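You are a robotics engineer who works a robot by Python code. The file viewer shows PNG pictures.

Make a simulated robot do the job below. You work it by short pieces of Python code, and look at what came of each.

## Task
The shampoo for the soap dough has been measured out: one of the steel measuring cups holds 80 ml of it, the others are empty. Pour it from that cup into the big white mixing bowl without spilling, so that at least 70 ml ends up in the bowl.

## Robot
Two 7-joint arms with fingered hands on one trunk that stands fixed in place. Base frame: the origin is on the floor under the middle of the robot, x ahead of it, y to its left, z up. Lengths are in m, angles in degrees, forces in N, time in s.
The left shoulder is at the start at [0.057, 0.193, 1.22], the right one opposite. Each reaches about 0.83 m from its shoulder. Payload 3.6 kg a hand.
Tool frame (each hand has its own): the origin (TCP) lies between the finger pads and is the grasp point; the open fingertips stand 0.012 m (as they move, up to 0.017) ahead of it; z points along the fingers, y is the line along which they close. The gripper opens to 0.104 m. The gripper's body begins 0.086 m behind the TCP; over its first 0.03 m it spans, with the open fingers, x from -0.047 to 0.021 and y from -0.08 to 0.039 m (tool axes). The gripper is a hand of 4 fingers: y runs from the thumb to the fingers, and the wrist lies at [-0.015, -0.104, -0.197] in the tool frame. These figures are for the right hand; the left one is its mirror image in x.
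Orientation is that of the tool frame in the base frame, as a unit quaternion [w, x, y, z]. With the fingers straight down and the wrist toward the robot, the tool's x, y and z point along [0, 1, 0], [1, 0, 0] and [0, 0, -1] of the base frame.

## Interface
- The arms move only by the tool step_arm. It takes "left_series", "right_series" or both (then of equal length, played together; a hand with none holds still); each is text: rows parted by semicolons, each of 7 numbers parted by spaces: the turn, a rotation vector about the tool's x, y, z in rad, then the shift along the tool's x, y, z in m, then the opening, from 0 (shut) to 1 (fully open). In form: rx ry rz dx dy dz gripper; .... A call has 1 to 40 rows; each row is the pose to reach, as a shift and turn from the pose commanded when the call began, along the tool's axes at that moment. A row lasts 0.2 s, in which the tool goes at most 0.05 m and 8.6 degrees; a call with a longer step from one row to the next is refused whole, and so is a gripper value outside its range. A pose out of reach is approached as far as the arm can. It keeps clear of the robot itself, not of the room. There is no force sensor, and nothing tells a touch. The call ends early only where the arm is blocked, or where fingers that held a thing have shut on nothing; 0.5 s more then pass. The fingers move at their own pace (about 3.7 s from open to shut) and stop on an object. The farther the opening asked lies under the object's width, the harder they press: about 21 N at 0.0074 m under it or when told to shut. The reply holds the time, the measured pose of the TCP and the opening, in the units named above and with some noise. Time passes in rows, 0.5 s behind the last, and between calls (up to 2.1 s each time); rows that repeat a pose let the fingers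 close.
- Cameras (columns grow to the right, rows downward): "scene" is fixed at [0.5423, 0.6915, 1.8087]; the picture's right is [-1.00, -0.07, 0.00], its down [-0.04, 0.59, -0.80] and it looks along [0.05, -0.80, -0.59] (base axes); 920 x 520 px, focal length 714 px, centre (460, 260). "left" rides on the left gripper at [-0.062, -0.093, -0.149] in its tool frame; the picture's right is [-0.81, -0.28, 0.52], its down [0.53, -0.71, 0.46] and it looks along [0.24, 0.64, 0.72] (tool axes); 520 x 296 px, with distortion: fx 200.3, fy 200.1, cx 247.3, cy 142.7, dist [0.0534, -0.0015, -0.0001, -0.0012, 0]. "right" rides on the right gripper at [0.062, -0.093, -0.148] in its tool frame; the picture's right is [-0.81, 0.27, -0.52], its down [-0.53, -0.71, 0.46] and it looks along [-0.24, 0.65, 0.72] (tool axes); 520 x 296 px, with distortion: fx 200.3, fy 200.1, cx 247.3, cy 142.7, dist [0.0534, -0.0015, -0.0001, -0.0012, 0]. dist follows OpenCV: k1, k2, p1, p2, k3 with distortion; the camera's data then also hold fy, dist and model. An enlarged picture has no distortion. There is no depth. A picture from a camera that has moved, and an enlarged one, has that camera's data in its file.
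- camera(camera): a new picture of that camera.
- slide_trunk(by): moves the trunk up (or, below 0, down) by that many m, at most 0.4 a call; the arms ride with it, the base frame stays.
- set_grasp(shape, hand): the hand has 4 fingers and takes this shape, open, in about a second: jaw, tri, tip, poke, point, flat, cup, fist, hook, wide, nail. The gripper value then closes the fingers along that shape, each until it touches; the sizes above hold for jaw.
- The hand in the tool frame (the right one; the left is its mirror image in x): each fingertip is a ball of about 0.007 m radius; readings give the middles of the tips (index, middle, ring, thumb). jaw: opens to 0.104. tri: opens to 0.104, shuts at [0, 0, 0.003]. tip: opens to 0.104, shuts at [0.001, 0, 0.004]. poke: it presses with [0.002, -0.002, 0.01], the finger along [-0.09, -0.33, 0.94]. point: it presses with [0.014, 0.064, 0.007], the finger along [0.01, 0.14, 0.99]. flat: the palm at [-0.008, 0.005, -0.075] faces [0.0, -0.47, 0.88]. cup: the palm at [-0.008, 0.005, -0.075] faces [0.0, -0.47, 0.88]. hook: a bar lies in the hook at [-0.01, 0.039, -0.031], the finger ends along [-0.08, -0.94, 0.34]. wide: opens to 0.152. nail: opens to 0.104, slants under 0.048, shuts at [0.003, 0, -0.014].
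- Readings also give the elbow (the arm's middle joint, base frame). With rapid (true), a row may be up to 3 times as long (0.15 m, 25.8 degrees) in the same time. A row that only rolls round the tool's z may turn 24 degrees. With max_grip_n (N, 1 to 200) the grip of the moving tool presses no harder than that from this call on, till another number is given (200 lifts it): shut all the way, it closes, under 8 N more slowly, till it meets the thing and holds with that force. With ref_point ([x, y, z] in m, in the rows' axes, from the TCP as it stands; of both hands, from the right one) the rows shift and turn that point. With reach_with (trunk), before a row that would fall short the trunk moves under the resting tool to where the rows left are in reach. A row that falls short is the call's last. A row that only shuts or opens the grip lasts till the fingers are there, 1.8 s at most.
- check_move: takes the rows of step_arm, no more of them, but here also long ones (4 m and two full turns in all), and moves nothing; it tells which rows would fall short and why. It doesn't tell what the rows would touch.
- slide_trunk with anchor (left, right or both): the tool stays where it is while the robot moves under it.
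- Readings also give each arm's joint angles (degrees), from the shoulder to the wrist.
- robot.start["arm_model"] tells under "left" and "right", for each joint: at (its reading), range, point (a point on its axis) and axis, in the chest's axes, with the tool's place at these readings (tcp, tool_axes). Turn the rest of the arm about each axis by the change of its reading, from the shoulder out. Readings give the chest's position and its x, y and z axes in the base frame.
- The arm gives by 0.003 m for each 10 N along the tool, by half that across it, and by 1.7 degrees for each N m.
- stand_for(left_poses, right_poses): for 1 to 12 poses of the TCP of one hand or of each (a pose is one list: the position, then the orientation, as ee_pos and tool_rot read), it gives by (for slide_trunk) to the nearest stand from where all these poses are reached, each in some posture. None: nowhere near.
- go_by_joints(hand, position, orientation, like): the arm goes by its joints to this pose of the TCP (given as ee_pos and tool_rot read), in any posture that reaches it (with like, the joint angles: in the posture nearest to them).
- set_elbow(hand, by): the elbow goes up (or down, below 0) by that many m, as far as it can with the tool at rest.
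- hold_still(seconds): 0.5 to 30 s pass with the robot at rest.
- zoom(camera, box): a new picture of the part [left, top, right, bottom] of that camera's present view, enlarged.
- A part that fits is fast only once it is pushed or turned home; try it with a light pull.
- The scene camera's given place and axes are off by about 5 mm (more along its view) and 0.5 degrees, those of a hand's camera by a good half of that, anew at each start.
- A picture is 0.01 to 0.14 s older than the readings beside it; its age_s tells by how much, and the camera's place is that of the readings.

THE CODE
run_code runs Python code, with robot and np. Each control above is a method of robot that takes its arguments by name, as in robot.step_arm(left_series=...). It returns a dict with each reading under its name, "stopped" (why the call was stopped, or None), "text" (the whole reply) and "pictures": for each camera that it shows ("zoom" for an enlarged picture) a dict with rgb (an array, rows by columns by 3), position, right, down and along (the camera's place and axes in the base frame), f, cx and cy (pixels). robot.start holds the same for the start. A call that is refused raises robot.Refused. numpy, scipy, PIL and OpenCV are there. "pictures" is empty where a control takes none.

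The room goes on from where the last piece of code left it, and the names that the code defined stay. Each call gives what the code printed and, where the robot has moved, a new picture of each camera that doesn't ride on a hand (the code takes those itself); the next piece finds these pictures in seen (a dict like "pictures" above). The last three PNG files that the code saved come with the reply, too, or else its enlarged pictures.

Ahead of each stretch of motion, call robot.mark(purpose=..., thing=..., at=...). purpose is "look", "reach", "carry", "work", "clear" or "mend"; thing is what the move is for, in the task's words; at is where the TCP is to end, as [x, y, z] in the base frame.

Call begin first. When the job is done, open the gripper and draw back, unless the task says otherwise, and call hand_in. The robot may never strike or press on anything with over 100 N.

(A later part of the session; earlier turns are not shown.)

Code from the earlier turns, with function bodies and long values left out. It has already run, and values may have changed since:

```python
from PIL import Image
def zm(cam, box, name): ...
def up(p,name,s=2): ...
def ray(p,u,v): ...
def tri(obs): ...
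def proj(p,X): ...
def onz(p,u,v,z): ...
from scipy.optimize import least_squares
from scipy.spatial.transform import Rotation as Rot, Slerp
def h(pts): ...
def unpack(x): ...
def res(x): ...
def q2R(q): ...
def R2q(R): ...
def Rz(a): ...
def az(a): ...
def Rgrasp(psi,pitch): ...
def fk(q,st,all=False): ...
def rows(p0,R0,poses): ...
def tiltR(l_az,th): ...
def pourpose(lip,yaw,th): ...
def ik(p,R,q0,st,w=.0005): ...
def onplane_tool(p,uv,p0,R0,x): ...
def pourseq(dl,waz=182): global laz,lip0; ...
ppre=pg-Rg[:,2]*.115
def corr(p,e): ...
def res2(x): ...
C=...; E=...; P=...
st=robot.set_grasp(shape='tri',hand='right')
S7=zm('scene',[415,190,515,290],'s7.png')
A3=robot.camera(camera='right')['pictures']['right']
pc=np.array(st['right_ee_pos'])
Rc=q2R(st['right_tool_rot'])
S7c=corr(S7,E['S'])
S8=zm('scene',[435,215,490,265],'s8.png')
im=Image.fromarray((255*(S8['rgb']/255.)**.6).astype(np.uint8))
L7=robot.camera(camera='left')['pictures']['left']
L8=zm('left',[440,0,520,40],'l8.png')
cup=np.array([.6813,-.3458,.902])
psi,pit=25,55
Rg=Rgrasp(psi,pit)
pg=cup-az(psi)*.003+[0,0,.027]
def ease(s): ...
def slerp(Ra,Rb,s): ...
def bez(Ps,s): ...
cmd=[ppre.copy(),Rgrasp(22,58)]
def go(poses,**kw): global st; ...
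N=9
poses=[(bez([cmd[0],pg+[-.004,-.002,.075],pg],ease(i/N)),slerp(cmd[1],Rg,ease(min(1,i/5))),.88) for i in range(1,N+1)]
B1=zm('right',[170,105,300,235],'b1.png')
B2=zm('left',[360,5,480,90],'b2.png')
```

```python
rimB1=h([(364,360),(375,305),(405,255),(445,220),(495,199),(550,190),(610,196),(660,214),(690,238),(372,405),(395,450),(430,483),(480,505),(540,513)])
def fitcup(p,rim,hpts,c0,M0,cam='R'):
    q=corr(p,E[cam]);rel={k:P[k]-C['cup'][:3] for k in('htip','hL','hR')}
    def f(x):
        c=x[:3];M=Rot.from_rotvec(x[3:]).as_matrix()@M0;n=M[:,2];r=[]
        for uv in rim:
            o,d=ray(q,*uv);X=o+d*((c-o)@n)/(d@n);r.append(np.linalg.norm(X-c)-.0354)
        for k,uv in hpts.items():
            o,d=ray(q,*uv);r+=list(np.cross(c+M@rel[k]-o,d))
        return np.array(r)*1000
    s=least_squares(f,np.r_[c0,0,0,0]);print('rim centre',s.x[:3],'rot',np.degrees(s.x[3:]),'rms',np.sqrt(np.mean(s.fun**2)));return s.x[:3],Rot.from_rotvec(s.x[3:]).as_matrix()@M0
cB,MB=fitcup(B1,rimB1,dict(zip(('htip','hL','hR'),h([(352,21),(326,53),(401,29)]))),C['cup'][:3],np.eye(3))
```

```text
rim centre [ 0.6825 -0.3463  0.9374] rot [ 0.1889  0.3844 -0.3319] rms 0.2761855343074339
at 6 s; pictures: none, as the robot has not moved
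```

```python
go([(pg,Rg,0.0)],max_grip_n=14)
B4=zm('right',[170,105,300,235],'b4.png');up(B4,'b4.png')
B5=zm('left',[360,5,480,90],'b5.png');up(B5,'b5.png')
B6=zm('scene',[365,245,485,330],'b6.png')
```

```text
stopped None t 7.9
right_ee_pos [0.678, -0.3468, 0.9292]
right_tool_rot [-0.066, 0.931, 0.206, 0.292]
right_gripper_width 0.0629
right_shape tri
right_fingertips [[0.0091, 0.0392, 0.004], [-0.0078, 0.0388, 0.0038], [-0.0249, -0.0073, -0.0603], [0.0002, -0.0387, 0.0029]]
right_joint angles [79.7, 48.7, -62.8, 80.1, 24.7, -61.8, 116.4]
right_elbow [0.2497, -0.4096, 1.1092]
right joints allow a turn about the tool's z of [80.0, -120.0]
err [-0.0006  0.0003  0.0002] [0.0754 0.1896 0.0001]
b4.png (295, 520, 3) {'position': array([ 0.6092, -0.2779,  1.0864]), 'right': array([-0.7528, -0.6569, -0.0419]), 'down': array([-0.4618,  0.5725, -0.6774]), 'along': array([ 0.469 , -0.4907, -0.7343]), 'f': 458.6, 'cx': 287.4, 'cy': 86.1, 'age_s': 0.054}
b5.png (295, 520, 3) {'position': array([ 0.3277, -0.0677,  1.3642]), 'right': array([-0.2749, -0.8116, -0.5154]), 'down': array([-0.7139,  0.5314, -0.4561]), 'along': array([ 0.6441,  0.2426, -0.7255]), 'f': 710.0, 'cx': -321.7, 'cy': 471.0, 'age_s': 0.051}
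b6.png (520, 920, 3) {'position': array([0.5423, 0.6915, 1.8087]), 'right': array([-0.9978, -0.0657,  0.    ]), 'down': array([-0.039 ,  0.5922, -0.8049]), 'along': array([ 0.0529, -0.8031, -0.5935]), 'f': 4370.1, 'cx': 674.1, 'cy': 91.8, 'age_s': 0.047}
at 8 s; pictures: scene, b4.png, b5.png, b6.png
```

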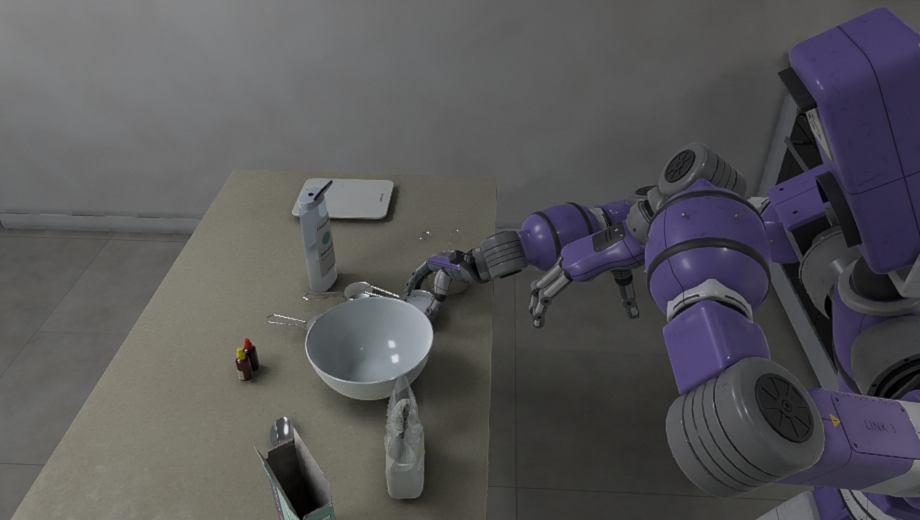

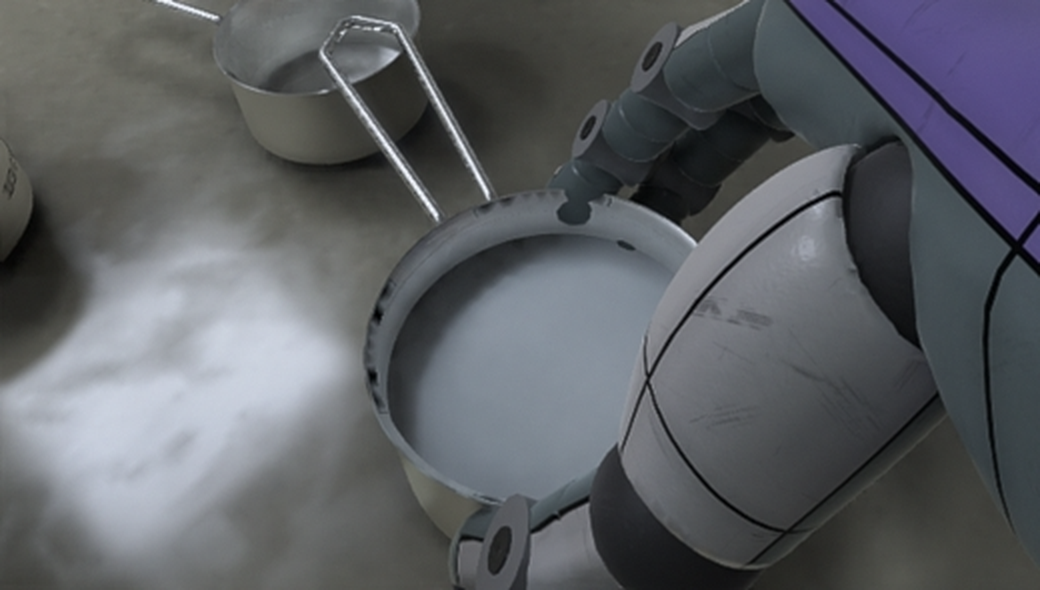

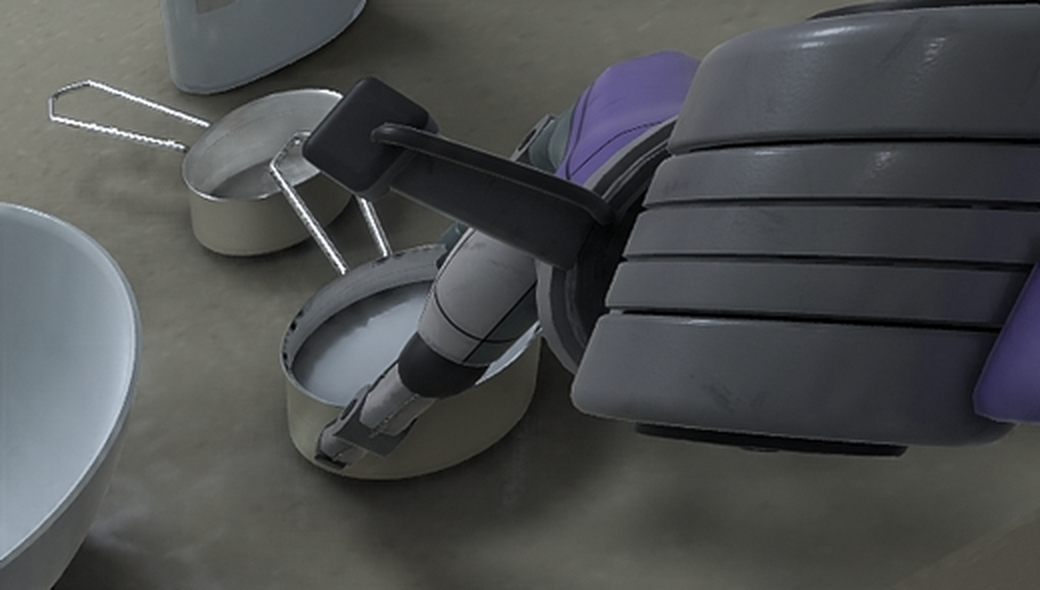

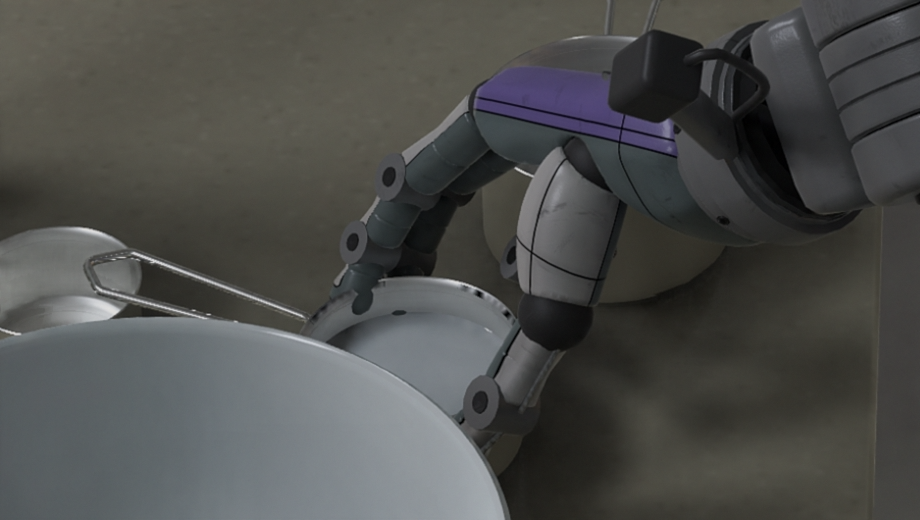

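```python
rimc=np.array([.6822,-.3461,.9374]);bc=np.array([.7382,-.1724]);dl=15;laz=psi+dl
lip0=rimc+az(laz)*.0354
def chain(pts_,r,n=4): return [(np.array(a)+(np.array(b)-np.array(a))*s,r) for a,b in zip(pts_,pts_[1:]) for s in np.linspace(0,1,n)]
body={'thumb':chain([(0,-.039,.003),(0,-.045,-.016),(0,-.04,-.047)],.011)+chain([(.002,-.038,-.06),(.004,-.03,-.09)],.018),
'index':chain([(.009,.039,.004),(.009,.046,-.014),(.009,.042,-.038),(.012,.03,-.08)],.011),
'middle':chain([(-.008,.039,.004),(-.009,.052,-.01),(-.01,.058,-.04),(-.011,.03,-.085)],.011),
'ring':chain([(-.025,-.007,-.06),(-.026,.005,-.045),(-.028,.035,-.04),(-.035,.03,-.083)],.012),
'palm':chain([(-.012,.01,-.095),(-.015,-.05,-.125)],.036),
'wrist':chain([(-.015,-.085,-.17),(-.015,-.104,-.197)],.055),
'cam':[(np.array([.066,-.103,-.16]),.027),(np.array([.035,-.085,-.15]),.015)]}
T=lambda X:Rg.T@(np.array(X)-pg)
body['cup']=[(T(rimc+az(a)*.0354-[0,0,d]),0.) for a in range(0,360,20) for d in(0,.035)]
body['handle']=chain([T(rimc+az(-10)*.038),T(P['hL']),T(P['htip']),T(P['hR']),T(rimc+az(-28)*.038)],.002,6)
dd=np.linspace(0,.098,40);prof=np.stack([.104-.3*dd-3.1*dd**2,1.004-dd],1)
def clear(p,R):
    out={}
    for n,S in body.items():
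        m=9
        for x,r in S:
            X=p+R@x;m=min(m,np.min(np.linalg.norm(prof-[np.linalg.norm(X[:2]-bc),X[2]],axis=1))-r,
              np.linalg.norm(X-np.clip(X,[.63,-.045,.9],[.69,.07,1.065]))-r)
        out[n]=int(m*1000)
    return out
from scipy.interpolate import PchipInterpolator as PI
TH=[0,20,50,80,110,120]
fyaw=PI(TH,[62,76,106,127,138,140])
flip=PI(TH,np.array([(.722,-.176,1.052),(.725,-.174,1.031),(.727,-.174,1.012),(.728,-.176,1.006),(.728,-.178,1.008),(.728,-.178,1.018)]))
def PP(th):
    p,R,M=pourpose(flip(th),float(fyaw(th)),th);return p,R,0.0
q=np.array(st['right_joint angles'])
for th in range(0,121,10):
    p,R,_=PP(th);q,e=ik(p,R,q,st);print(th,p,clear(p,R),q.round(0),(p+R@[-.015,-.104,-.197]).round(3))
plift=pg+[0,0,.045]
pA,RA,_=PP(0)
N=14
carry=[(bez([plift,plift+[0,0,.11],pA+[-.008,-.07,.035],pA],ease(i/N)),slerp(Rg,RA,ease(max(0,(i-4)/(N-4)))),0.) for i in range(1,N+1)]
for p,R,_ in carry:print(p,clear(p,R))
print(robot.check_move(right_series=rows(cmd[0],cmd[1],[(plift,Rg,0)]+carry+[PP(t) for t in range(6,121,6)]))['text'])
```

```text
0 [ 0.7024 -0.2095  1.0436] {'thumb': 43, 'index': 51, 'middle': 36, 'ring': 44, 'palm': 75, 'wrist': 132, 'cam': 166, 'cup': 24, 'handle': 47} [ 93.  41. -62.  84.  39. -66.  96.] [ 0.541 -0.23   1.196]
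10 [ 0.7077 -0.2109  1.0389] {'thumb': 40, 'index': 51, 'middle': 36, 'ring': 49, 'palm': 80, 'wrist': 133, 'cam': 151, 'cup': 23, 'handle': 33} [ 97.  38. -65.  78.  42. -67.  83.] [ 0.56  -0.224  1.206]
20 [ 0.7139 -0.2118  1.0364] {'thumb': 38, 'index': 51, 'middle': 38, 'ring': 56, 'palm': 86, 'wrist': 133, 'cam': 136, 'cup': 25, 'handle': 22} [100.  35. -68.  72.  44. -68.  70.] [ 0.576 -0.215  1.212]
30 [ 0.7213 -0.2116  1.0353] {'thumb': 38, 'index': 54, 'middle': 42, 'ring': 64, 'palm': 95, 'wrist': 133, 'cam': 120, 'cup': 29, 'handle': 15} [103.  33. -72.  67.  45. -66.  56.] [ 0.588 -0.206  1.215]
40 [ 0.7288 -0.2091  1.035 ] {'thumb': 39, 'index': 57, 'middle': 47, 'ring': 74, 'palm': 104, 'wrist': 131, 'cam': 104, 'cup': 34, 'handle': 12} [104.  31. -75.  65.  45. -63.  43.] [ 0.594 -0.198  1.213]
50 [ 0.7341 -0.2046  1.0363] {'thumb': 42, 'index': 61, 'middle': 54, 'ring': 86, 'palm': 109, 'wrist': 126, 'cam': 91, 'cup': 38, 'handle': 9} [105.  31. -78.  67.  43. -59.  34.] [ 0.591 -0.187  1.207]
60 [ 0.7369 -0.1994  1.0385] {'thumb': 44, 'index': 65, 'middle': 61, 'ring': 98, 'palm': 105, 'wrist': 119, 'cam': 81, 'cup': 43, 'handle': 7} [106.  32. -81.  70.  38. -56.  29.] [ 0.581 -0.176  1.196]
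70 [ 0.7375 -0.1941  1.0405] {'thumb': 46, 'index': 69, 'middle': 69, 'ring': 107, 'palm': 94, 'wrist': 109, 'cam': 80, 'cup': 47, 'handle': 6} [105.  33. -84.  75.  31. -53.  27.] [ 0.566 -0.168  1.181]
80 [ 0.7358 -0.1889  1.0427] {'thumb': 48, 'index': 73, 'middle': 76, 'ring': 105, 'palm': 78, 'wrist': 99, 'cam': 86, 'cup': 52, 'handle': 6} [104.  35. -87.  80.  21. -51.  26.] [ 0.549 -0.162  1.162]
90 [ 0.7324 -0.1842  1.045 ] {'thumb': 48, 'index': 64, 'middle': 82, 'ring': 97, 'palm': 65, 'wrist': 89, 'cam': 85, 'cup': 55, 'handle': 6} [102.  36. -88.  85.   9. -50.  28.] [ 0.532 -0.158  1.139]
100 [ 0.728  -0.1798  1.0465] {'thumb': 42, 'index': 55, 'middle': 69, 'ring': 87, 'palm': 52, 'wrist': 79, 'cam': 80, 'cup': 60, 'handle': 7} [100.  38. -90.  88.  -5. -50.  30.] [ 0.516 -0.156  1.113]
110 [ 0.7229 -0.1756  1.0473] {'thumb': 31, 'index': 48, 'middle': 57, 'ring': 74, 'palm': 42, 'wrist': 70, 'cam': 74, 'cup': 64, 'handle': 8} [ 97.  38. -91.  89. -19. -50.  32.] [ 0.503 -0.157  1.083]
120 [ 0.7177 -0.1714  1.0558] {'thumb': 28, 'index': 41, 'middle': 50, 'ring': 64, 'palm': 36, 'wrist': 67, 'cam': 72, 'cup': 67, 'handle': 12} [ 95.  39. -92.  90. -32. -51.  35.] [ 0.495 -0.158  1.061]
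[ 0.6786 -0.347   0.9787] {'thumb': 48, 'index': 96, 'middle': 106, 'ring': 106, 'palm': 103, 'wrist': 118, 'cam': 130, 'cup': 46, 'handle': 77}
[ 0.6787 -0.3465  0.9912] {'thumb': 43, 'index': 93, 'middle': 103, 'ring': 106, 'palm': 108, 'wrist': 126, 'cam': 141, 'cup': 43, 'handle': 74}
[ 0.6792 -0.3443  1.0083] {'thumb': 39, 'index': 91, 'middle': 99, 'ring': 107, 'palm': 115, 'wrist': 136, 'cam': 155, 'cup': 42, 'handle': 73}
[ 0.6803 -0.3396  1.0265] {'thumb': 39, 'index': 89, 'middle': 95, 'ring': 108, 'palm': 122, 'wrist': 147, 'cam': 169, 'cup': 36, 'handle': 74}
[ 0.682  -0.3315  1.0429] {'thumb': 41, 'index': 86, 'middle': 90, 'ring': 108, 'palm': 127, 'wrist': 157, 'cam': 182, 'cup': 30, 'handle': 75}
[ 0.6845 -0.3196  1.0555] {'thumb': 45, 'index': 81, 'middle': 83, 'ring': 106, 'palm': 128, 'wrist': 164, 'cam': 191, 'cup': 29, 'handle': 74}
[ 0.6875 -0.3045  1.0632] {'thumb': 47, 'index': 73, 'middle': 73, 'ring': 101, 'palm': 125, 'wrist': 167, 'cam': 196, 'cup': 32, 'handle': 72}
[ 0.6908 -0.2871  1.0659] {'thumb': 48, 'index': 64, 'middle': 61, 'ring': 93, 'palm': 119, 'wrist': 165, 'cam': 197, 'cup': 35, 'handle': 69}
[ 0.694  -0.2685  1.0645] {'thumb': 48, 'index': 54, 'middle': 48, 'ring': 82, 'palm': 110, 'wrist': 161, 'cam': 194, 'cup': 33, 'handle': 65}
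[ 0.6969 -0.2503  1.0603] {'thumb': 48, 'index': 47, 'middle': 38, 'ring': 71, 'palm': 100, 'wrist': 154, 'cam': 188, 'cup': 29, 'handle': 60}
[ 0.6993 -0.2341  1.0546] {'thumb': 47, 'index': 45, 'middle': 32, 'ring': 59, 'palm': 90, 'wrist': 146, 'cam': 182, 'cup': 24, 'handle': 55}
[ 0.701  -0.2211  1.0491] {'thumb': 45, 'index': 47, 'middle': 33, 'ring': 50, 'palm': 82, 'wrist': 139, 'cam': 175, 'cup': 21, 'handle': 51}
[ 0.702  -0.2126  1.0451] {'thumb': 44, 'index': 50, 'middle': 35, 'ring': 45, 'palm': 77, 'wrist': 134, 'cam': 168, 'cup': 23, 'handle': 48}
[ 0.7024 -0.2095  1.0436] {'thumb': 43, 'index': 51, 'middle': 36, 'ring': 44, 'palm': 75, 'wrist': 132, 'cam': 166, 'cup': 24, 'handle': 47}
every row is in reach
right fingertips at the last pose, as now bent (base frame): [[0.742, -0.139, 1.056], [0.741, -0.143, 1.072], [0.661, -0.151, 1.083], [0.7, -0.205, 1.047]]
at 8 s; pictures: scene
```

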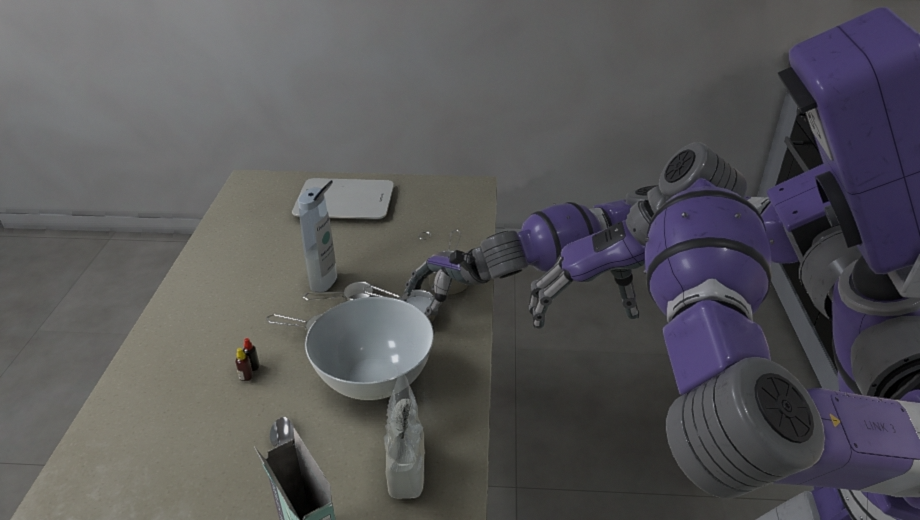

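```python
flip=PI(TH,np.array([(.720,-.176,1.054),(.719,-.174,1.035),(.716,-.175,1.018),(.715,-.178,1.012),(.716,-.182,1.012),(.717,-.182,1.019)]))
for th in range(0,121,10):
    p,R,_=PP(th);print(th,clear(p,R))
pA,RA,_=PP(0)
robot.mark(purpose='carry',thing='steel measuring cup with the shampoo',at=[float(v) for v in pA])
plift=pg+[0,0,.06]
go([(pg+(plift-pg)*ease(i/7),Rg,0.) for i in range(1,8)])
B7=zm('right',[170,105,300,235],'b7.png');up(B7,'b7.png')
B8=zm('scene',[355,220,495,320],'b8.png')
```

```text
0 {'thumb': 43, 'index': 53, 'middle': 37, 'ring': 46, 'palm': 77, 'wrist': 135, 'cam': 168, 'cup': 24, 'handle': 50}
10 {'thumb': 39, 'index': 53, 'middle': 38, 'ring': 51, 'palm': 83, 'wrist': 137, 'cam': 154, 'cup': 23, 'handle': 38}
20 {'thumb': 36, 'index': 55, 'middle': 41, 'ring': 59, 'palm': 90, 'wrist': 139, 'cam': 139, 'cup': 25, 'handle': 29}
30 {'thumb': 35, 'index': 59, 'middle': 46, 'ring': 69, 'palm': 98, 'wrist': 139, 'cam': 125, 'cup': 28, 'handle': 25}
40 {'thumb': 35, 'index': 65, 'middle': 53, 'ring': 80, 'palm': 107, 'wrist': 138, 'cam': 111, 'cup': 31, 'handle': 23}
50 {'thumb': 37, 'index': 71, 'middle': 62, 'ring': 90, 'palm': 112, 'wrist': 134, 'cam': 99, 'cup': 36, 'handle': 21}
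60 {'thumb': 39, 'index': 78, 'middle': 72, 'ring': 100, 'palm': 108, 'wrist': 127, 'cam': 92, 'cup': 39, 'handle': 20}
70 {'thumb': 41, 'index': 83, 'middle': 81, 'ring': 106, 'palm': 98, 'wrist': 117, 'cam': 92, 'cup': 44, 'handle': 18}
80 {'thumb': 43, 'index': 81, 'middle': 90, 'ring': 103, 'palm': 83, 'wrist': 108, 'cam': 98, 'cup': 48, 'handle': 18}
90 {'thumb': 44, 'index': 68, 'middle': 86, 'ring': 96, 'palm': 70, 'wrist': 100, 'cam': 98, 'cup': 52, 'handle': 18}
100 {'thumb': 41, 'index': 59, 'middle': 74, 'ring': 86, 'palm': 58, 'wrist': 91, 'cam': 92, 'cup': 55, 'handle': 19}
110 {'thumb': 32, 'index': 51, 'middle': 62, 'ring': 75, 'palm': 47, 'wrist': 82, 'cam': 86, 'cup': 54, 'handle': 20}
120 {'thumb': 28, 'index': 42, 'middle': 54, 'ring': 68, 'palm': 39, 'wrist': 77, 'cam': 83, 'cup': 57, 'handle': 22}
stopped None t 9.8
right_ee_pos [0.6793, -0.3462, 0.9894]
right_tool_rot [-0.067, 0.932, 0.206, 0.292]
right_gripper_width 0.0629
right_shape tri
right_fingertips [[0.0091, 0.0392, 0.004], [-0.0088, 0.0387, 0.0041], [-0.0244, -0.0047, -0.066], [0.0002, -0.0387, 0.0029]]
right_joint angles [85.5, 51.0, -61.8, 84.4, 29.9, -68.1, 112.6]
right_elbow [0.2543, -0.4208, 1.1335]
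right joints allow a turn about the tool's z of [80.0, -130.0]
err [0.0007 0.0009 0.0004] [0.1745 0.2466 0.0101]
b7.png (295, 520, 3) {'position': array([ 0.6098, -0.277 ,  1.1458]), 'right': array([-0.7535, -0.6562, -0.0416]), 'down': array([-0.4623,  0.5737, -0.6761]), 'along': array([ 0.4676, -0.4902, -0.7356]), 'f': 458.6, 'cx': 287.4, 'cy': 86.1, 'age_s': 0.044}
b8.png (520, 920, 3) {'position': array([0.5423, 0.6915, 1.8087]), 'right': array([-0.9978, -0.0657,  0.    ]), 'down': array([-0.039 ,  0.5922, -0.8049]), 'along': array([ 0.0529, -0.8031, -0.5935]), 'f': 3714.6, 'cx': 642.0, 'cy': 208.0, 'age_s': 0.037}
at 10 s; pictures: scene, b7.png, b8.png
```

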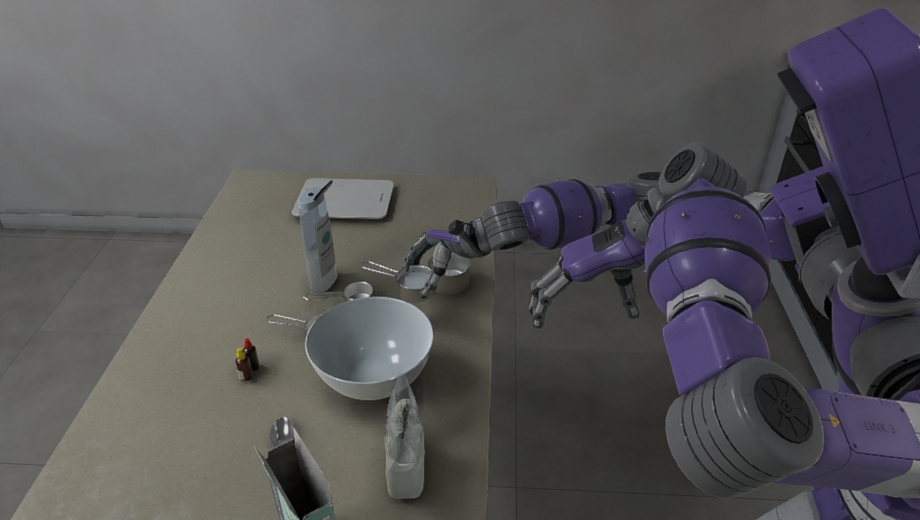

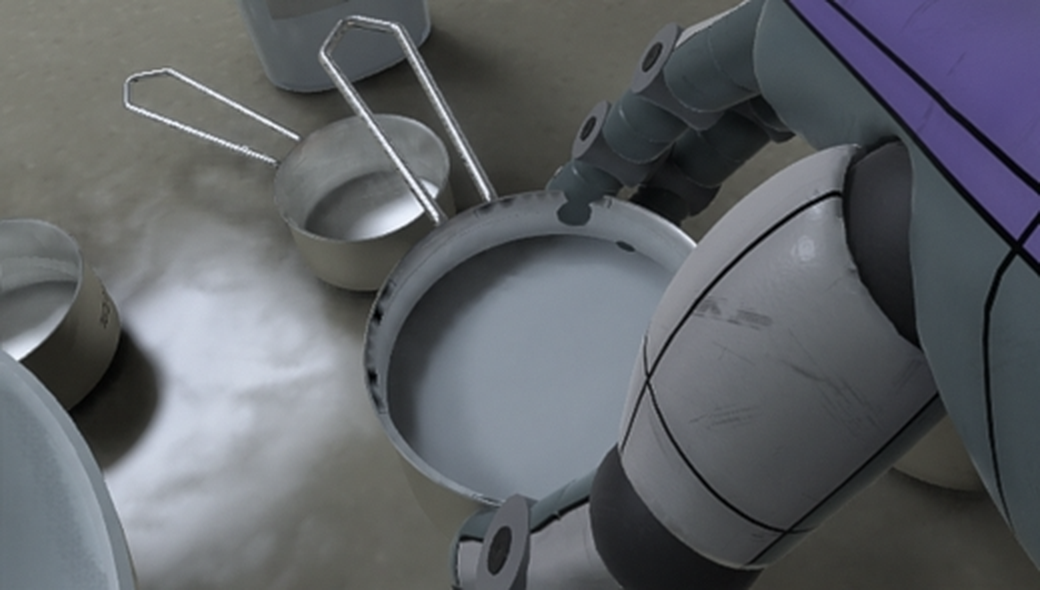

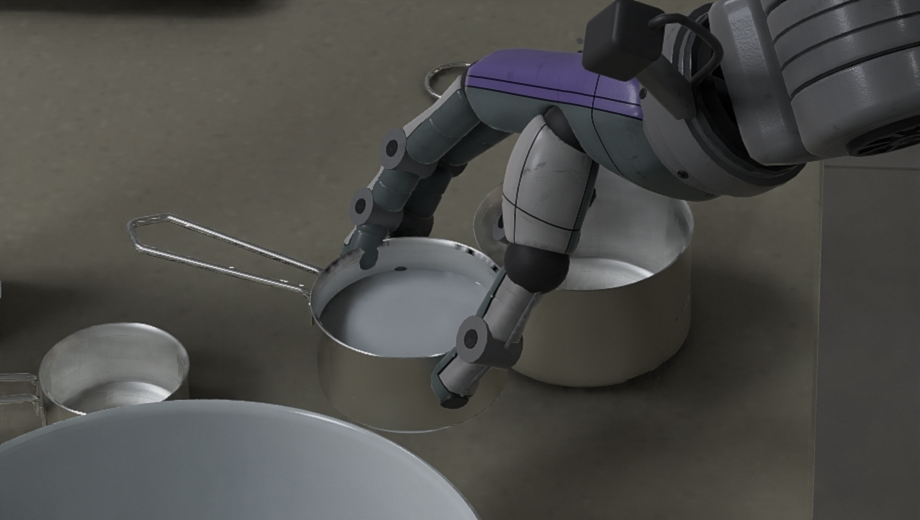

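```python
N=14
carry=[(bez([plift,plift+[0,0,.10],pA+[-.008,-.07,.03],pA],ease(i/N)),slerp(Rg,RA,ease(max(0,(i-3)/(N-3)))),0.) for i in range(1,N+1)]
print(min(min(clear(p,R).values()) for p,R,_ in carry))
go(carry)
B9=robot.camera(camera='right')['pictures']['right'];up(B9,'b9.png')
B10=zm('scene',[290,260,490,410],'b10.png')
B11=robot.camera(camera='left')['pictures']['left'];up(B11,'b11.png')
```

```text
22
stopped None t 12.8
right_ee_pos [0.7002, -0.21, 1.0448]
right_tool_rot [-0.12, 0.874, 0.381, 0.275]
right_gripper_width 0.0629
right_shape tri
right_fingertips [[0.0091, 0.0392, 0.004], [-0.0088, 0.0387, 0.0041], [-0.0244, -0.0047, -0.066], [0.0002, -0.0387, 0.0029]]
right_joint angles [93.1, 41.8, -62.3, 84.8, 39.1, -66.3, 96.3]
right_elbow [0.299, -0.3815, 1.1484]
right joints allow a turn about the tool's z of [80.0, -50.0]
err [-0.0002 -0.0005 -0.0008] [-0.0378  0.0517  0.1111]
b10.png (520, 920, 3) {'position': array([0.5423, 0.6915, 1.8087]), 'right': array([-0.9978, -0.0657,  0.    ]), 'down': array([-0.039 ,  0.5922, -0.8049]), 'along': array([ 0.0529, -0.8031, -0.5935]), 'f': 2476.4, 'cx': 702.7, 'cy': -0.0, 'age_s': 0.032}
at 13 s; pictures: scene, b9.png, b10.png, b11.png
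```

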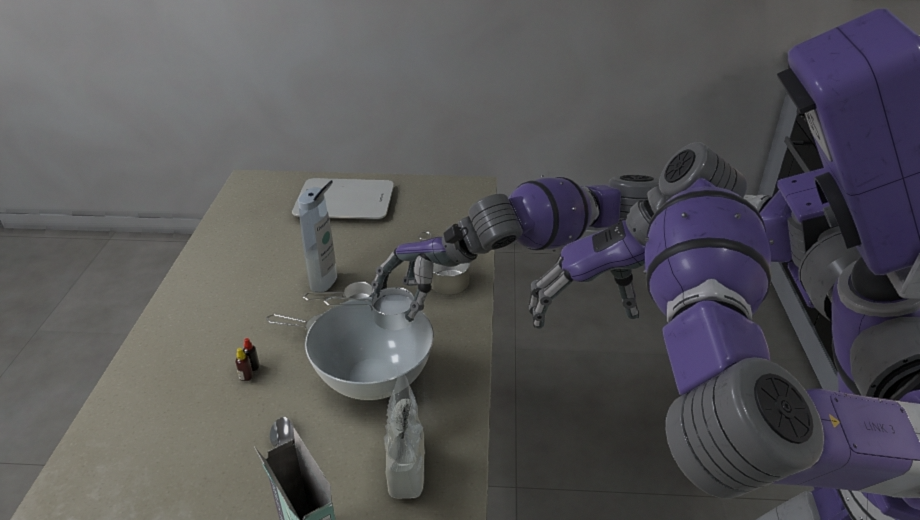

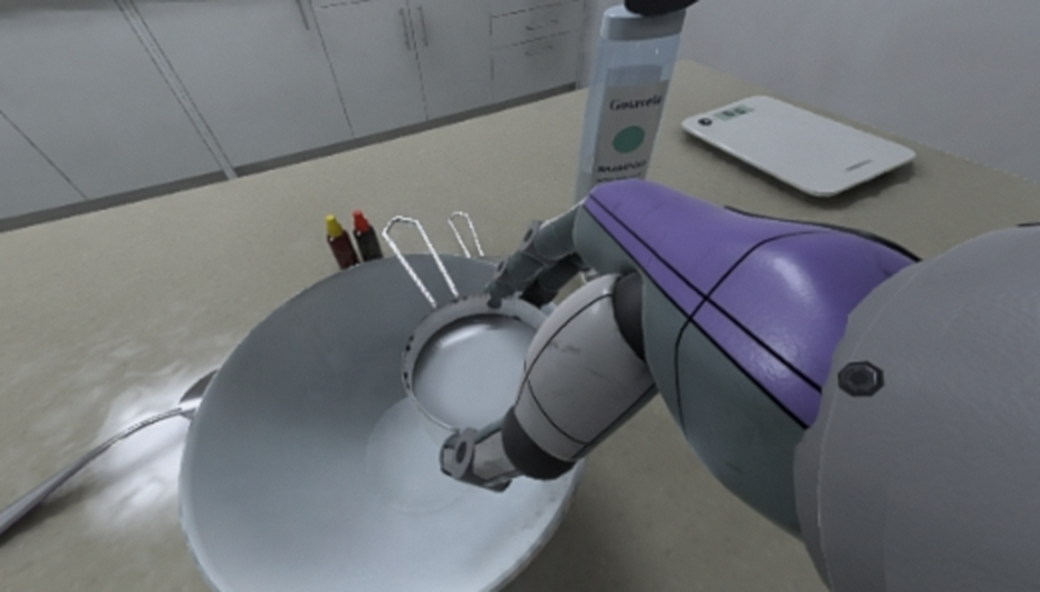

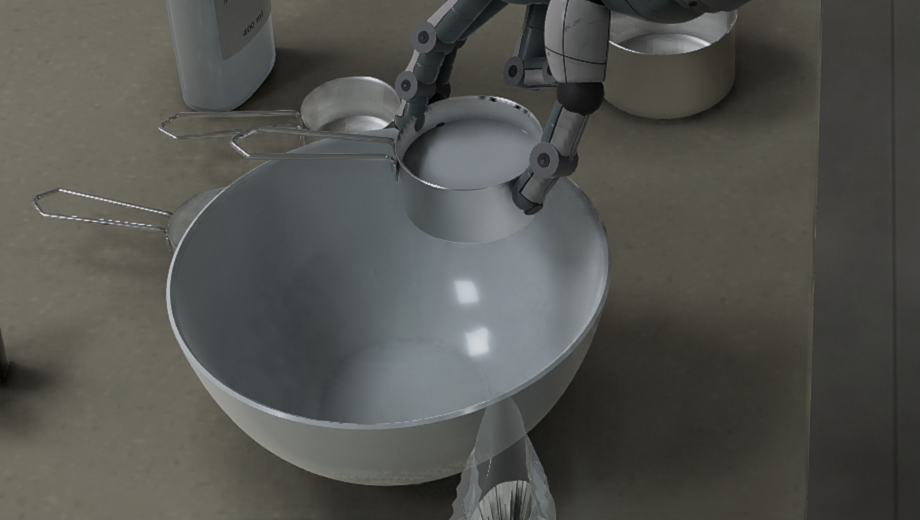

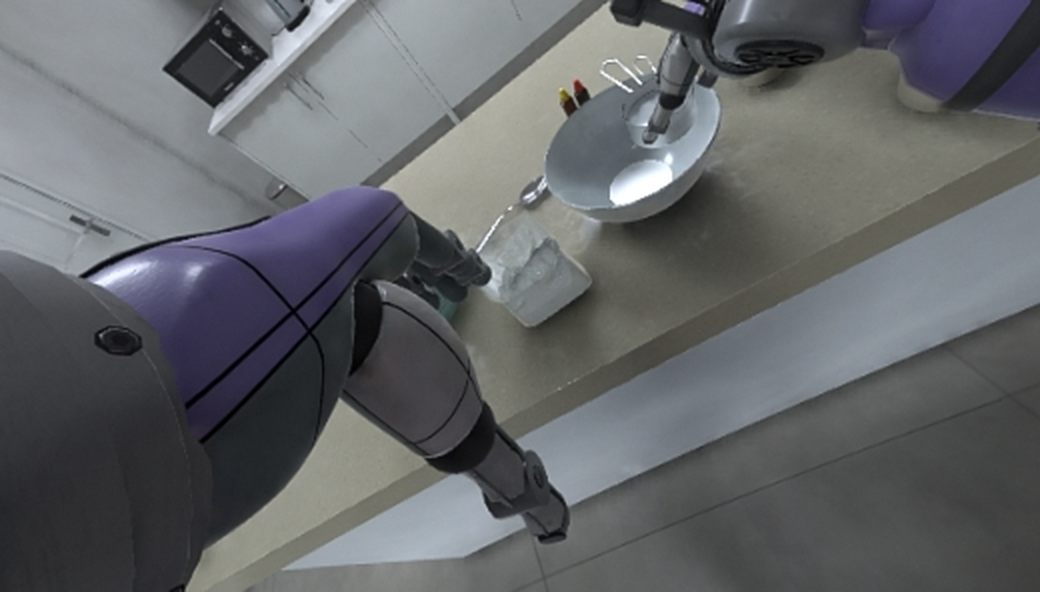

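```python
robot.mark(purpose='work',thing='pour the shampoo into the big white mixing bowl',at=[float(v) for v in PP(112)[0]])
ths=PI([0,1,6,22,24],[0,2,20,57,60])(np.arange(1,25))
go([PP(t) for t in ths])
C1=zm('right',[120,95,300,265],'c1.png');up(C1,'c1.png')
C2=zm('scene',[290,260,490,410],'c2.png')
C3=zm('left',[262,22,372,120],'c3.png');up(C3,'c3.png')
```

```text
stopped None t 17.9
right_ee_pos [0.725, -0.2003, 1.0446]
right_tool_rot [0.232, 0.601, 0.764, -0.036]
right_gripper_width 0.0625
right_shape tri
right_fingertips [[0.0091, 0.0392, 0.004], [-0.0084, 0.0395, 0.0033], [-0.0244, -0.0047, -0.066], [0.0005, -0.0391, 0.0027]]
right_joint angles [105.4, 33.7, -79.9, 75.0, 37.6, -59.2, 29.9]
right_elbow [0.3319, -0.3403, 1.1885]
right joints allow a turn about the tool's z of [90.0, -60.0]
err [0.0001 0.0005 0.0001] [ 0.038   0.0291 -0.0038]
c1.png (295, 520, 3) {'position': array([ 0.5832, -0.1205,  1.131 ]), 'right': array([ 0.2353, -0.4806,  0.8448]), 'down': array([-0.435 , -0.8294, -0.3507]), 'along': array([ 0.8692, -0.2848, -0.4043]), 'f': 353.3, 'cx': 323.2, 'cy': 83.6, 'age_s': 0.054}
c2.png (520, 920, 3) {'position': array([0.5423, 0.6915, 1.8087]), 'right': array([-0.9978, -0.0657,  0.    ]), 'down': array([-0.039 ,  0.5922, -0.8049]), 'along': array([ 0.0529, -0.8031, -0.5935]), 'f': 2476.4, 'cx': 702.7, 'cy': -0.0, 'age_s': 0.046}
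c3.png (295, 520, 3) {'position': array([ 0.3278, -0.0676,  1.3641]), 'right': array([-0.2749, -0.8116, -0.5154]), 'down': array([-0.714 ,  0.5314, -0.456 ]), 'along': array([ 0.644 ,  0.2426, -0.7255]), 'f': 614.5, 'cx': 49.7, 'cy': 363.7, 'age_s': 0.041}
at 19 s; pictures: scene, c1.png, c2.png, c3.png
```

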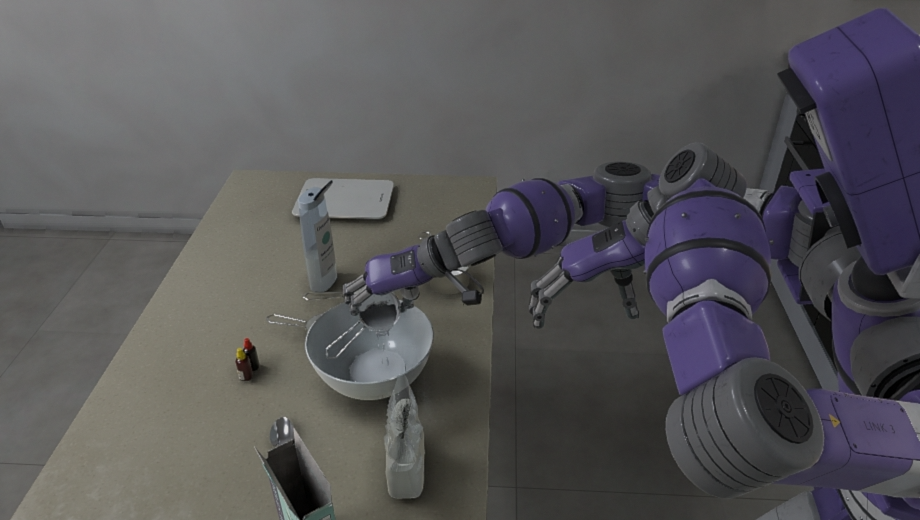

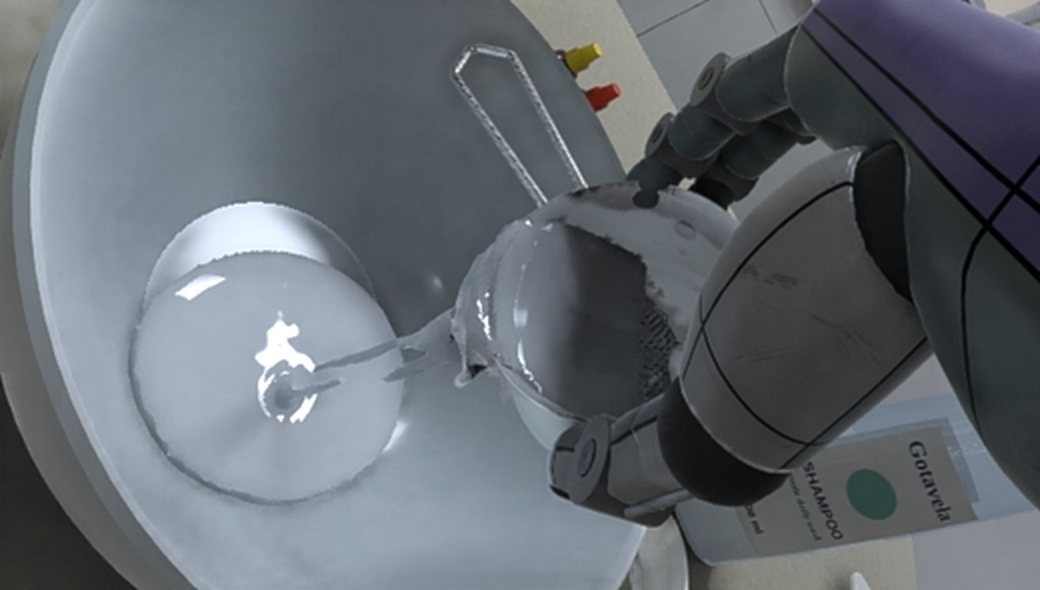

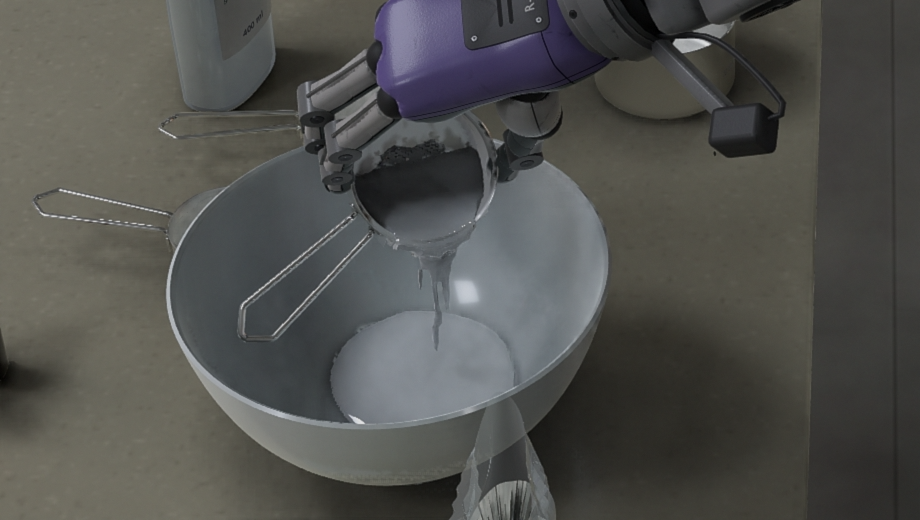

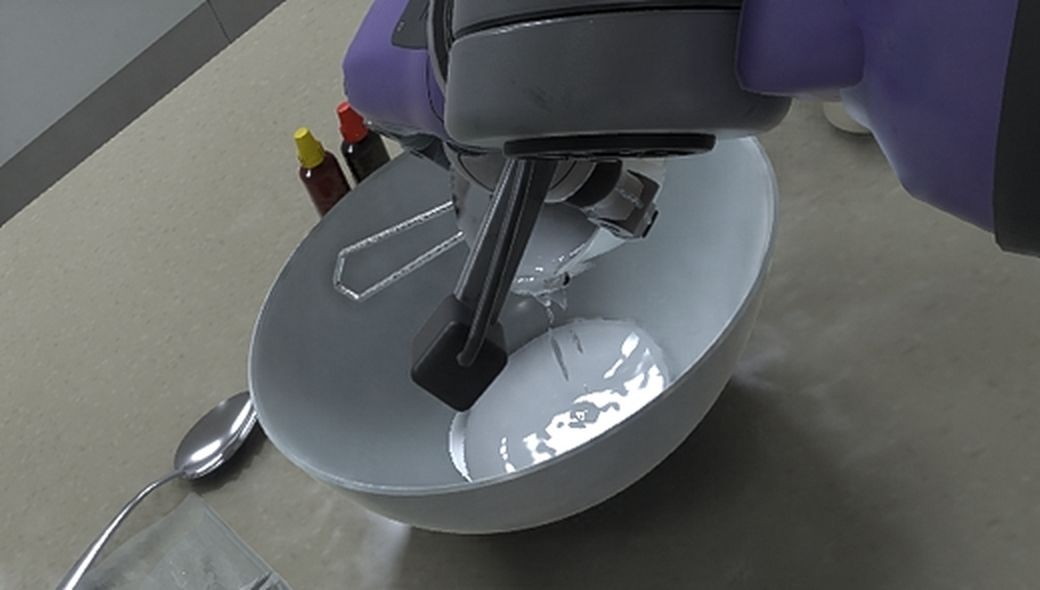

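```python
ths=PI([0,1,3,14,16],[60,61.5,68,110,115])(np.arange(1,17))
go([PP(t) for t in ths])
robot.hold_still(seconds=4)
C1=zm('right',[120,95,300,265],'c1.png');up(C1,'c1.png')
C2=zm('scene',[290,260,490,410],'c2.png')
C3=zm('left',[262,22,372,120],'c3.png');up(C3,'c3.png')
```

```text
stopped None t 24.9
right_ee_pos [0.7084, -0.1772, 1.0552]
right_tool_rot [0.643, 0.297, 0.698, -0.103]
right_gripper_width 0.0613
right_shape tri
right_fingertips [[0.0091, 0.0392, 0.004], [-0.0084, 0.0395, 0.0033], [-0.025, -0.0042, -0.0661], [0.0005, -0.0391, 0.0027]]
right_joint angles [95.7, 40.5, -91.9, 93.4, -25.6, -52.4, 32.9]
right_elbow [0.3002, -0.3746, 1.1409]
right joints allow a turn about the tool's z of [150.0, -140.0]
err [-0.0003  0.0002  0.0021] [ 0.0379 -0.3322  0.0627]
c1.png (295, 520, 3) {'position': array([ 0.534 , -0.1553,  0.9944]), 'right': array([-0.2839,  0.2659,  0.9213]), 'down': array([-0.0108, -0.9616,  0.2743]), 'along': array([0.9588, 0.068 , 0.2758]), 'f': 353.3, 'cx': 323.2, 'cy': 83.6, 'age_s': 0.038}
c2.png (520, 920, 3) {'position': array([0.5423, 0.6915, 1.8087]), 'right': array([-0.9978, -0.0657,  0.    ]), 'down': array([-0.039 ,  0.5922, -0.8049]), 'along': array([ 0.0529, -0.8031, -0.5935]), 'f': 2476.4, 'cx': 702.7, 'cy': -0.0, 'age_s': 0.022}
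c3.png (295, 520, 3) {'position': array([ 0.3278, -0.0676,  1.3641]), 'right': array([-0.2749, -0.8116, -0.5154]), 'down': array([-0.7139,  0.5314, -0.456 ]), 'along': array([ 0.644 ,  0.2426, -0.7255]), 'f': 614.5, 'cx': 49.7, 'cy': 363.7, 'age_s': 0.051}
at 30 s; pictures: scene, c1.png, c2.png, c3.png
```

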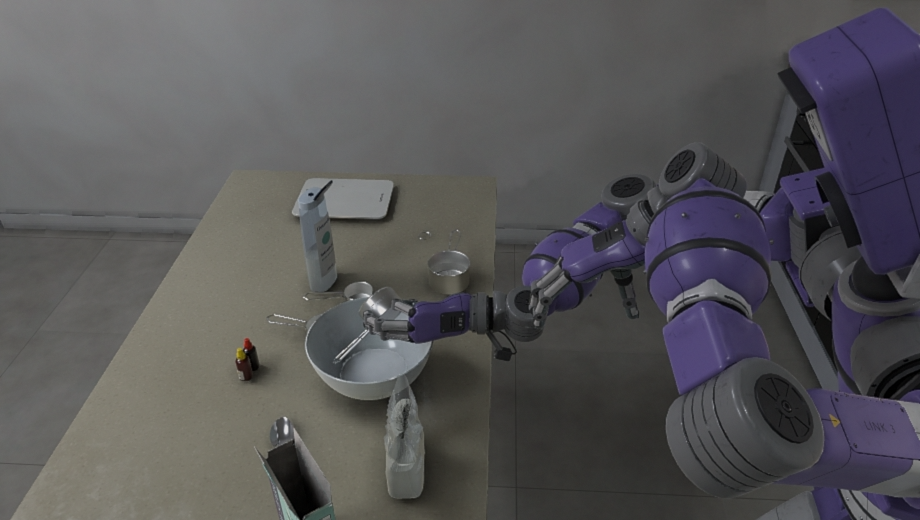

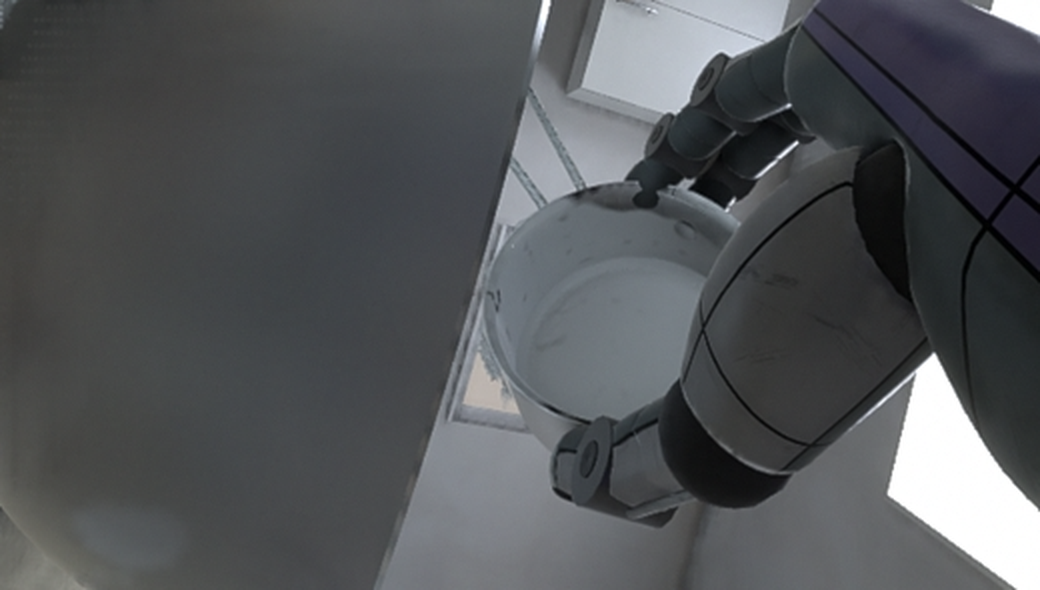

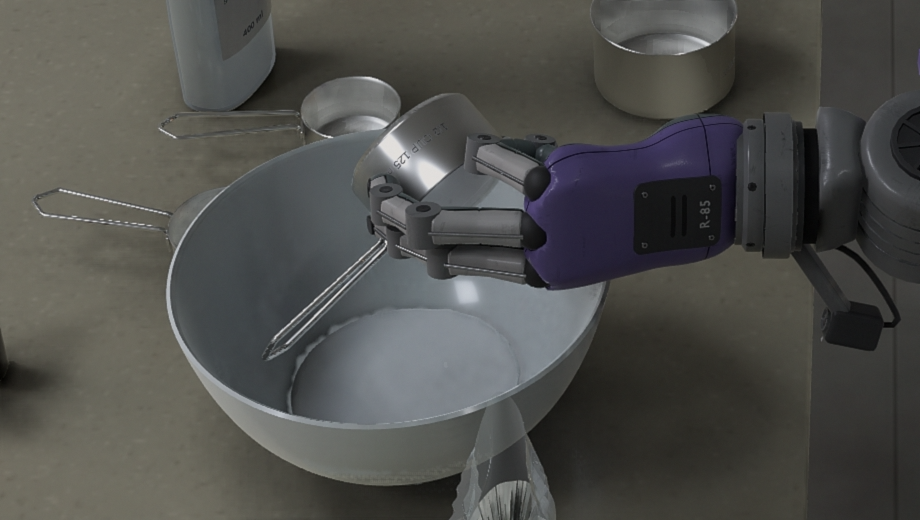

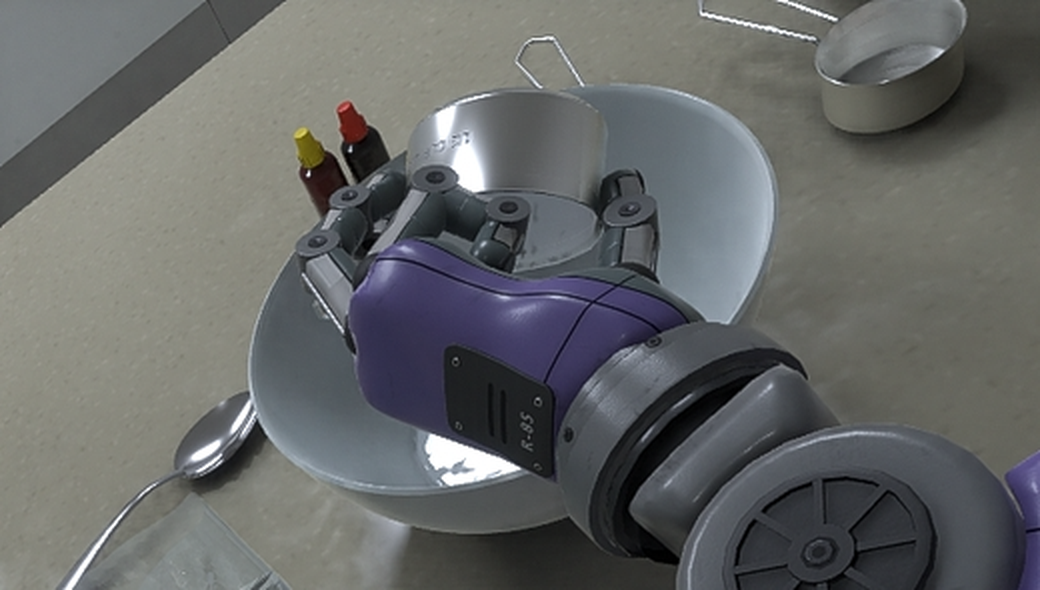

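```python
C4=zm('right',[185,140,285,225],'c4.png')
im=Image.fromarray(np.clip(C4['rgb']*1.7,0,255).astype(np.uint8));im.resize((1040,590),Image.LANCZOS).save('c4.png')
C5=zm('scene',[325,325,425,395],'c5.png')
```

```text
c4.png (295, 520, 3) {'position': array([ 0.534 , -0.1553,  0.9944]), 'right': array([-0.2839,  0.2659,  0.9213]), 'down': array([-0.0108, -0.9616,  0.2742]), 'along': array([0.9588, 0.068 , 0.2758]), 'f': 701.1, 'cx': 302.4, 'cy': 9.4, 'age_s': 0.054}
c5.png (520, 920, 3) {'position': array([0.5423, 0.6915, 1.8087]), 'right': array([-0.9978, -0.0657,  0.    ]), 'down': array([-0.039 ,  0.5922, -0.8049]), 'along': array([ 0.0529, -0.8031, -0.5935]), 'f': 5306.6, 'cx': 1091.4, 'cy': -482.9, 'age_s': 0.047}
at 30 s; pictures: c4.png, c5.png
```

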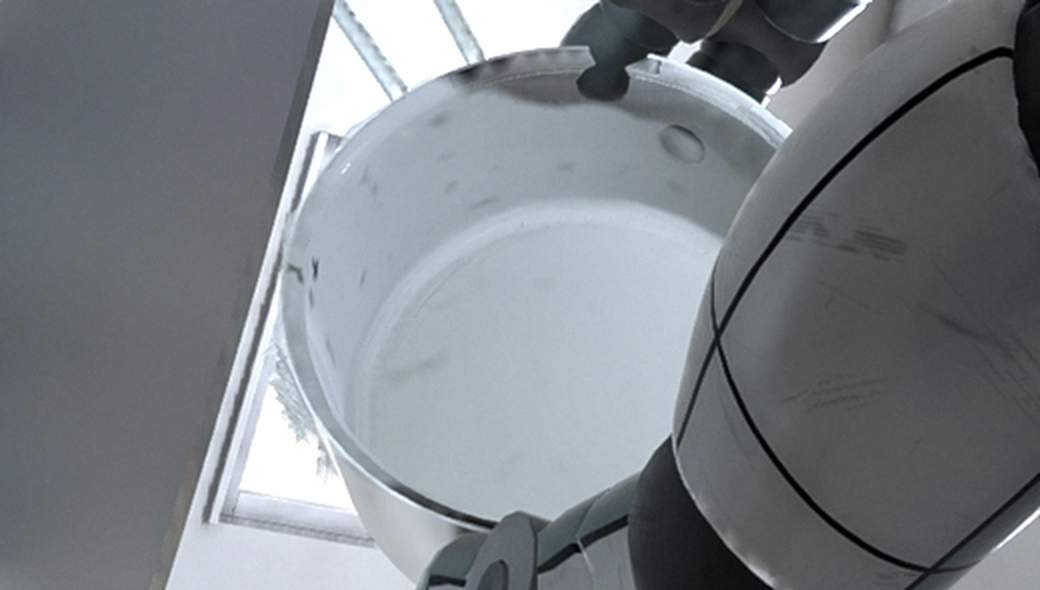

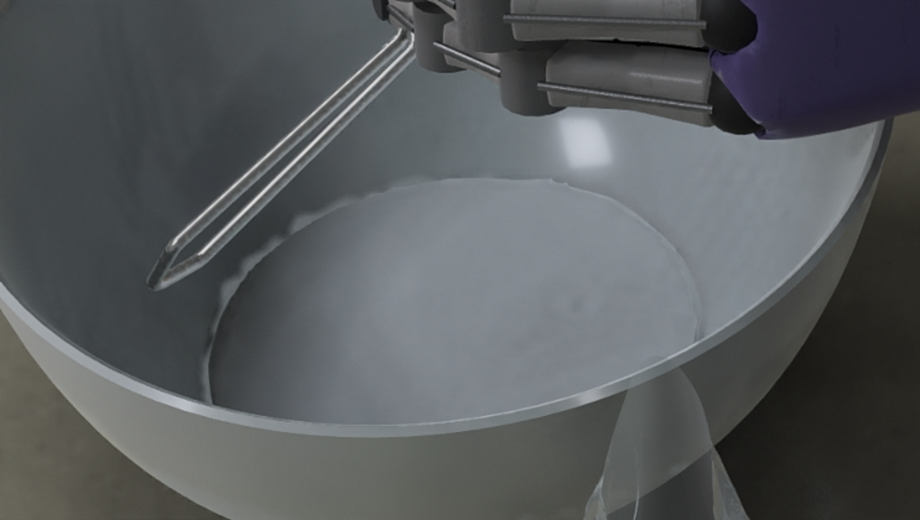

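```python
st=robot.hold_still(seconds=8)
C6=zm('right',[185,140,285,225],'c6.png')
im=Image.fromarray(np.clip(C6['rgb']*1.7,0,255).astype(np.uint8));im.resize((1040,590),Image.LANCZOS).save('c6.png')
C7=zm('scene',[325,325,425,395],'c7.png')
```

```text
c6.png (295, 520, 3) {'position': array([ 0.534 , -0.1553,  0.9944]), 'right': array([-0.2839,  0.2659,  0.9213]), 'down': array([-0.0108, -0.9616,  0.2743]), 'along': array([0.9588, 0.068 , 0.2758]), 'f': 701.1, 'cx': 302.4, 'cy': 9.4, 'age_s': 0.05}
c7.png (520, 920, 3) {'position': array([0.5423, 0.6915, 1.8087]), 'right': array([-0.9978, -0.0657,  0.    ]), 'down': array([-0.039 ,  0.5922, -0.8049]), 'along': array([ 0.0529, -0.8031, -0.5935]), 'f': 5306.6, 'cx': 1091.4, 'cy': -482.9, 'age_s': 0.043}
at 38 s; pictures: scene, c6.png, c7.png
```

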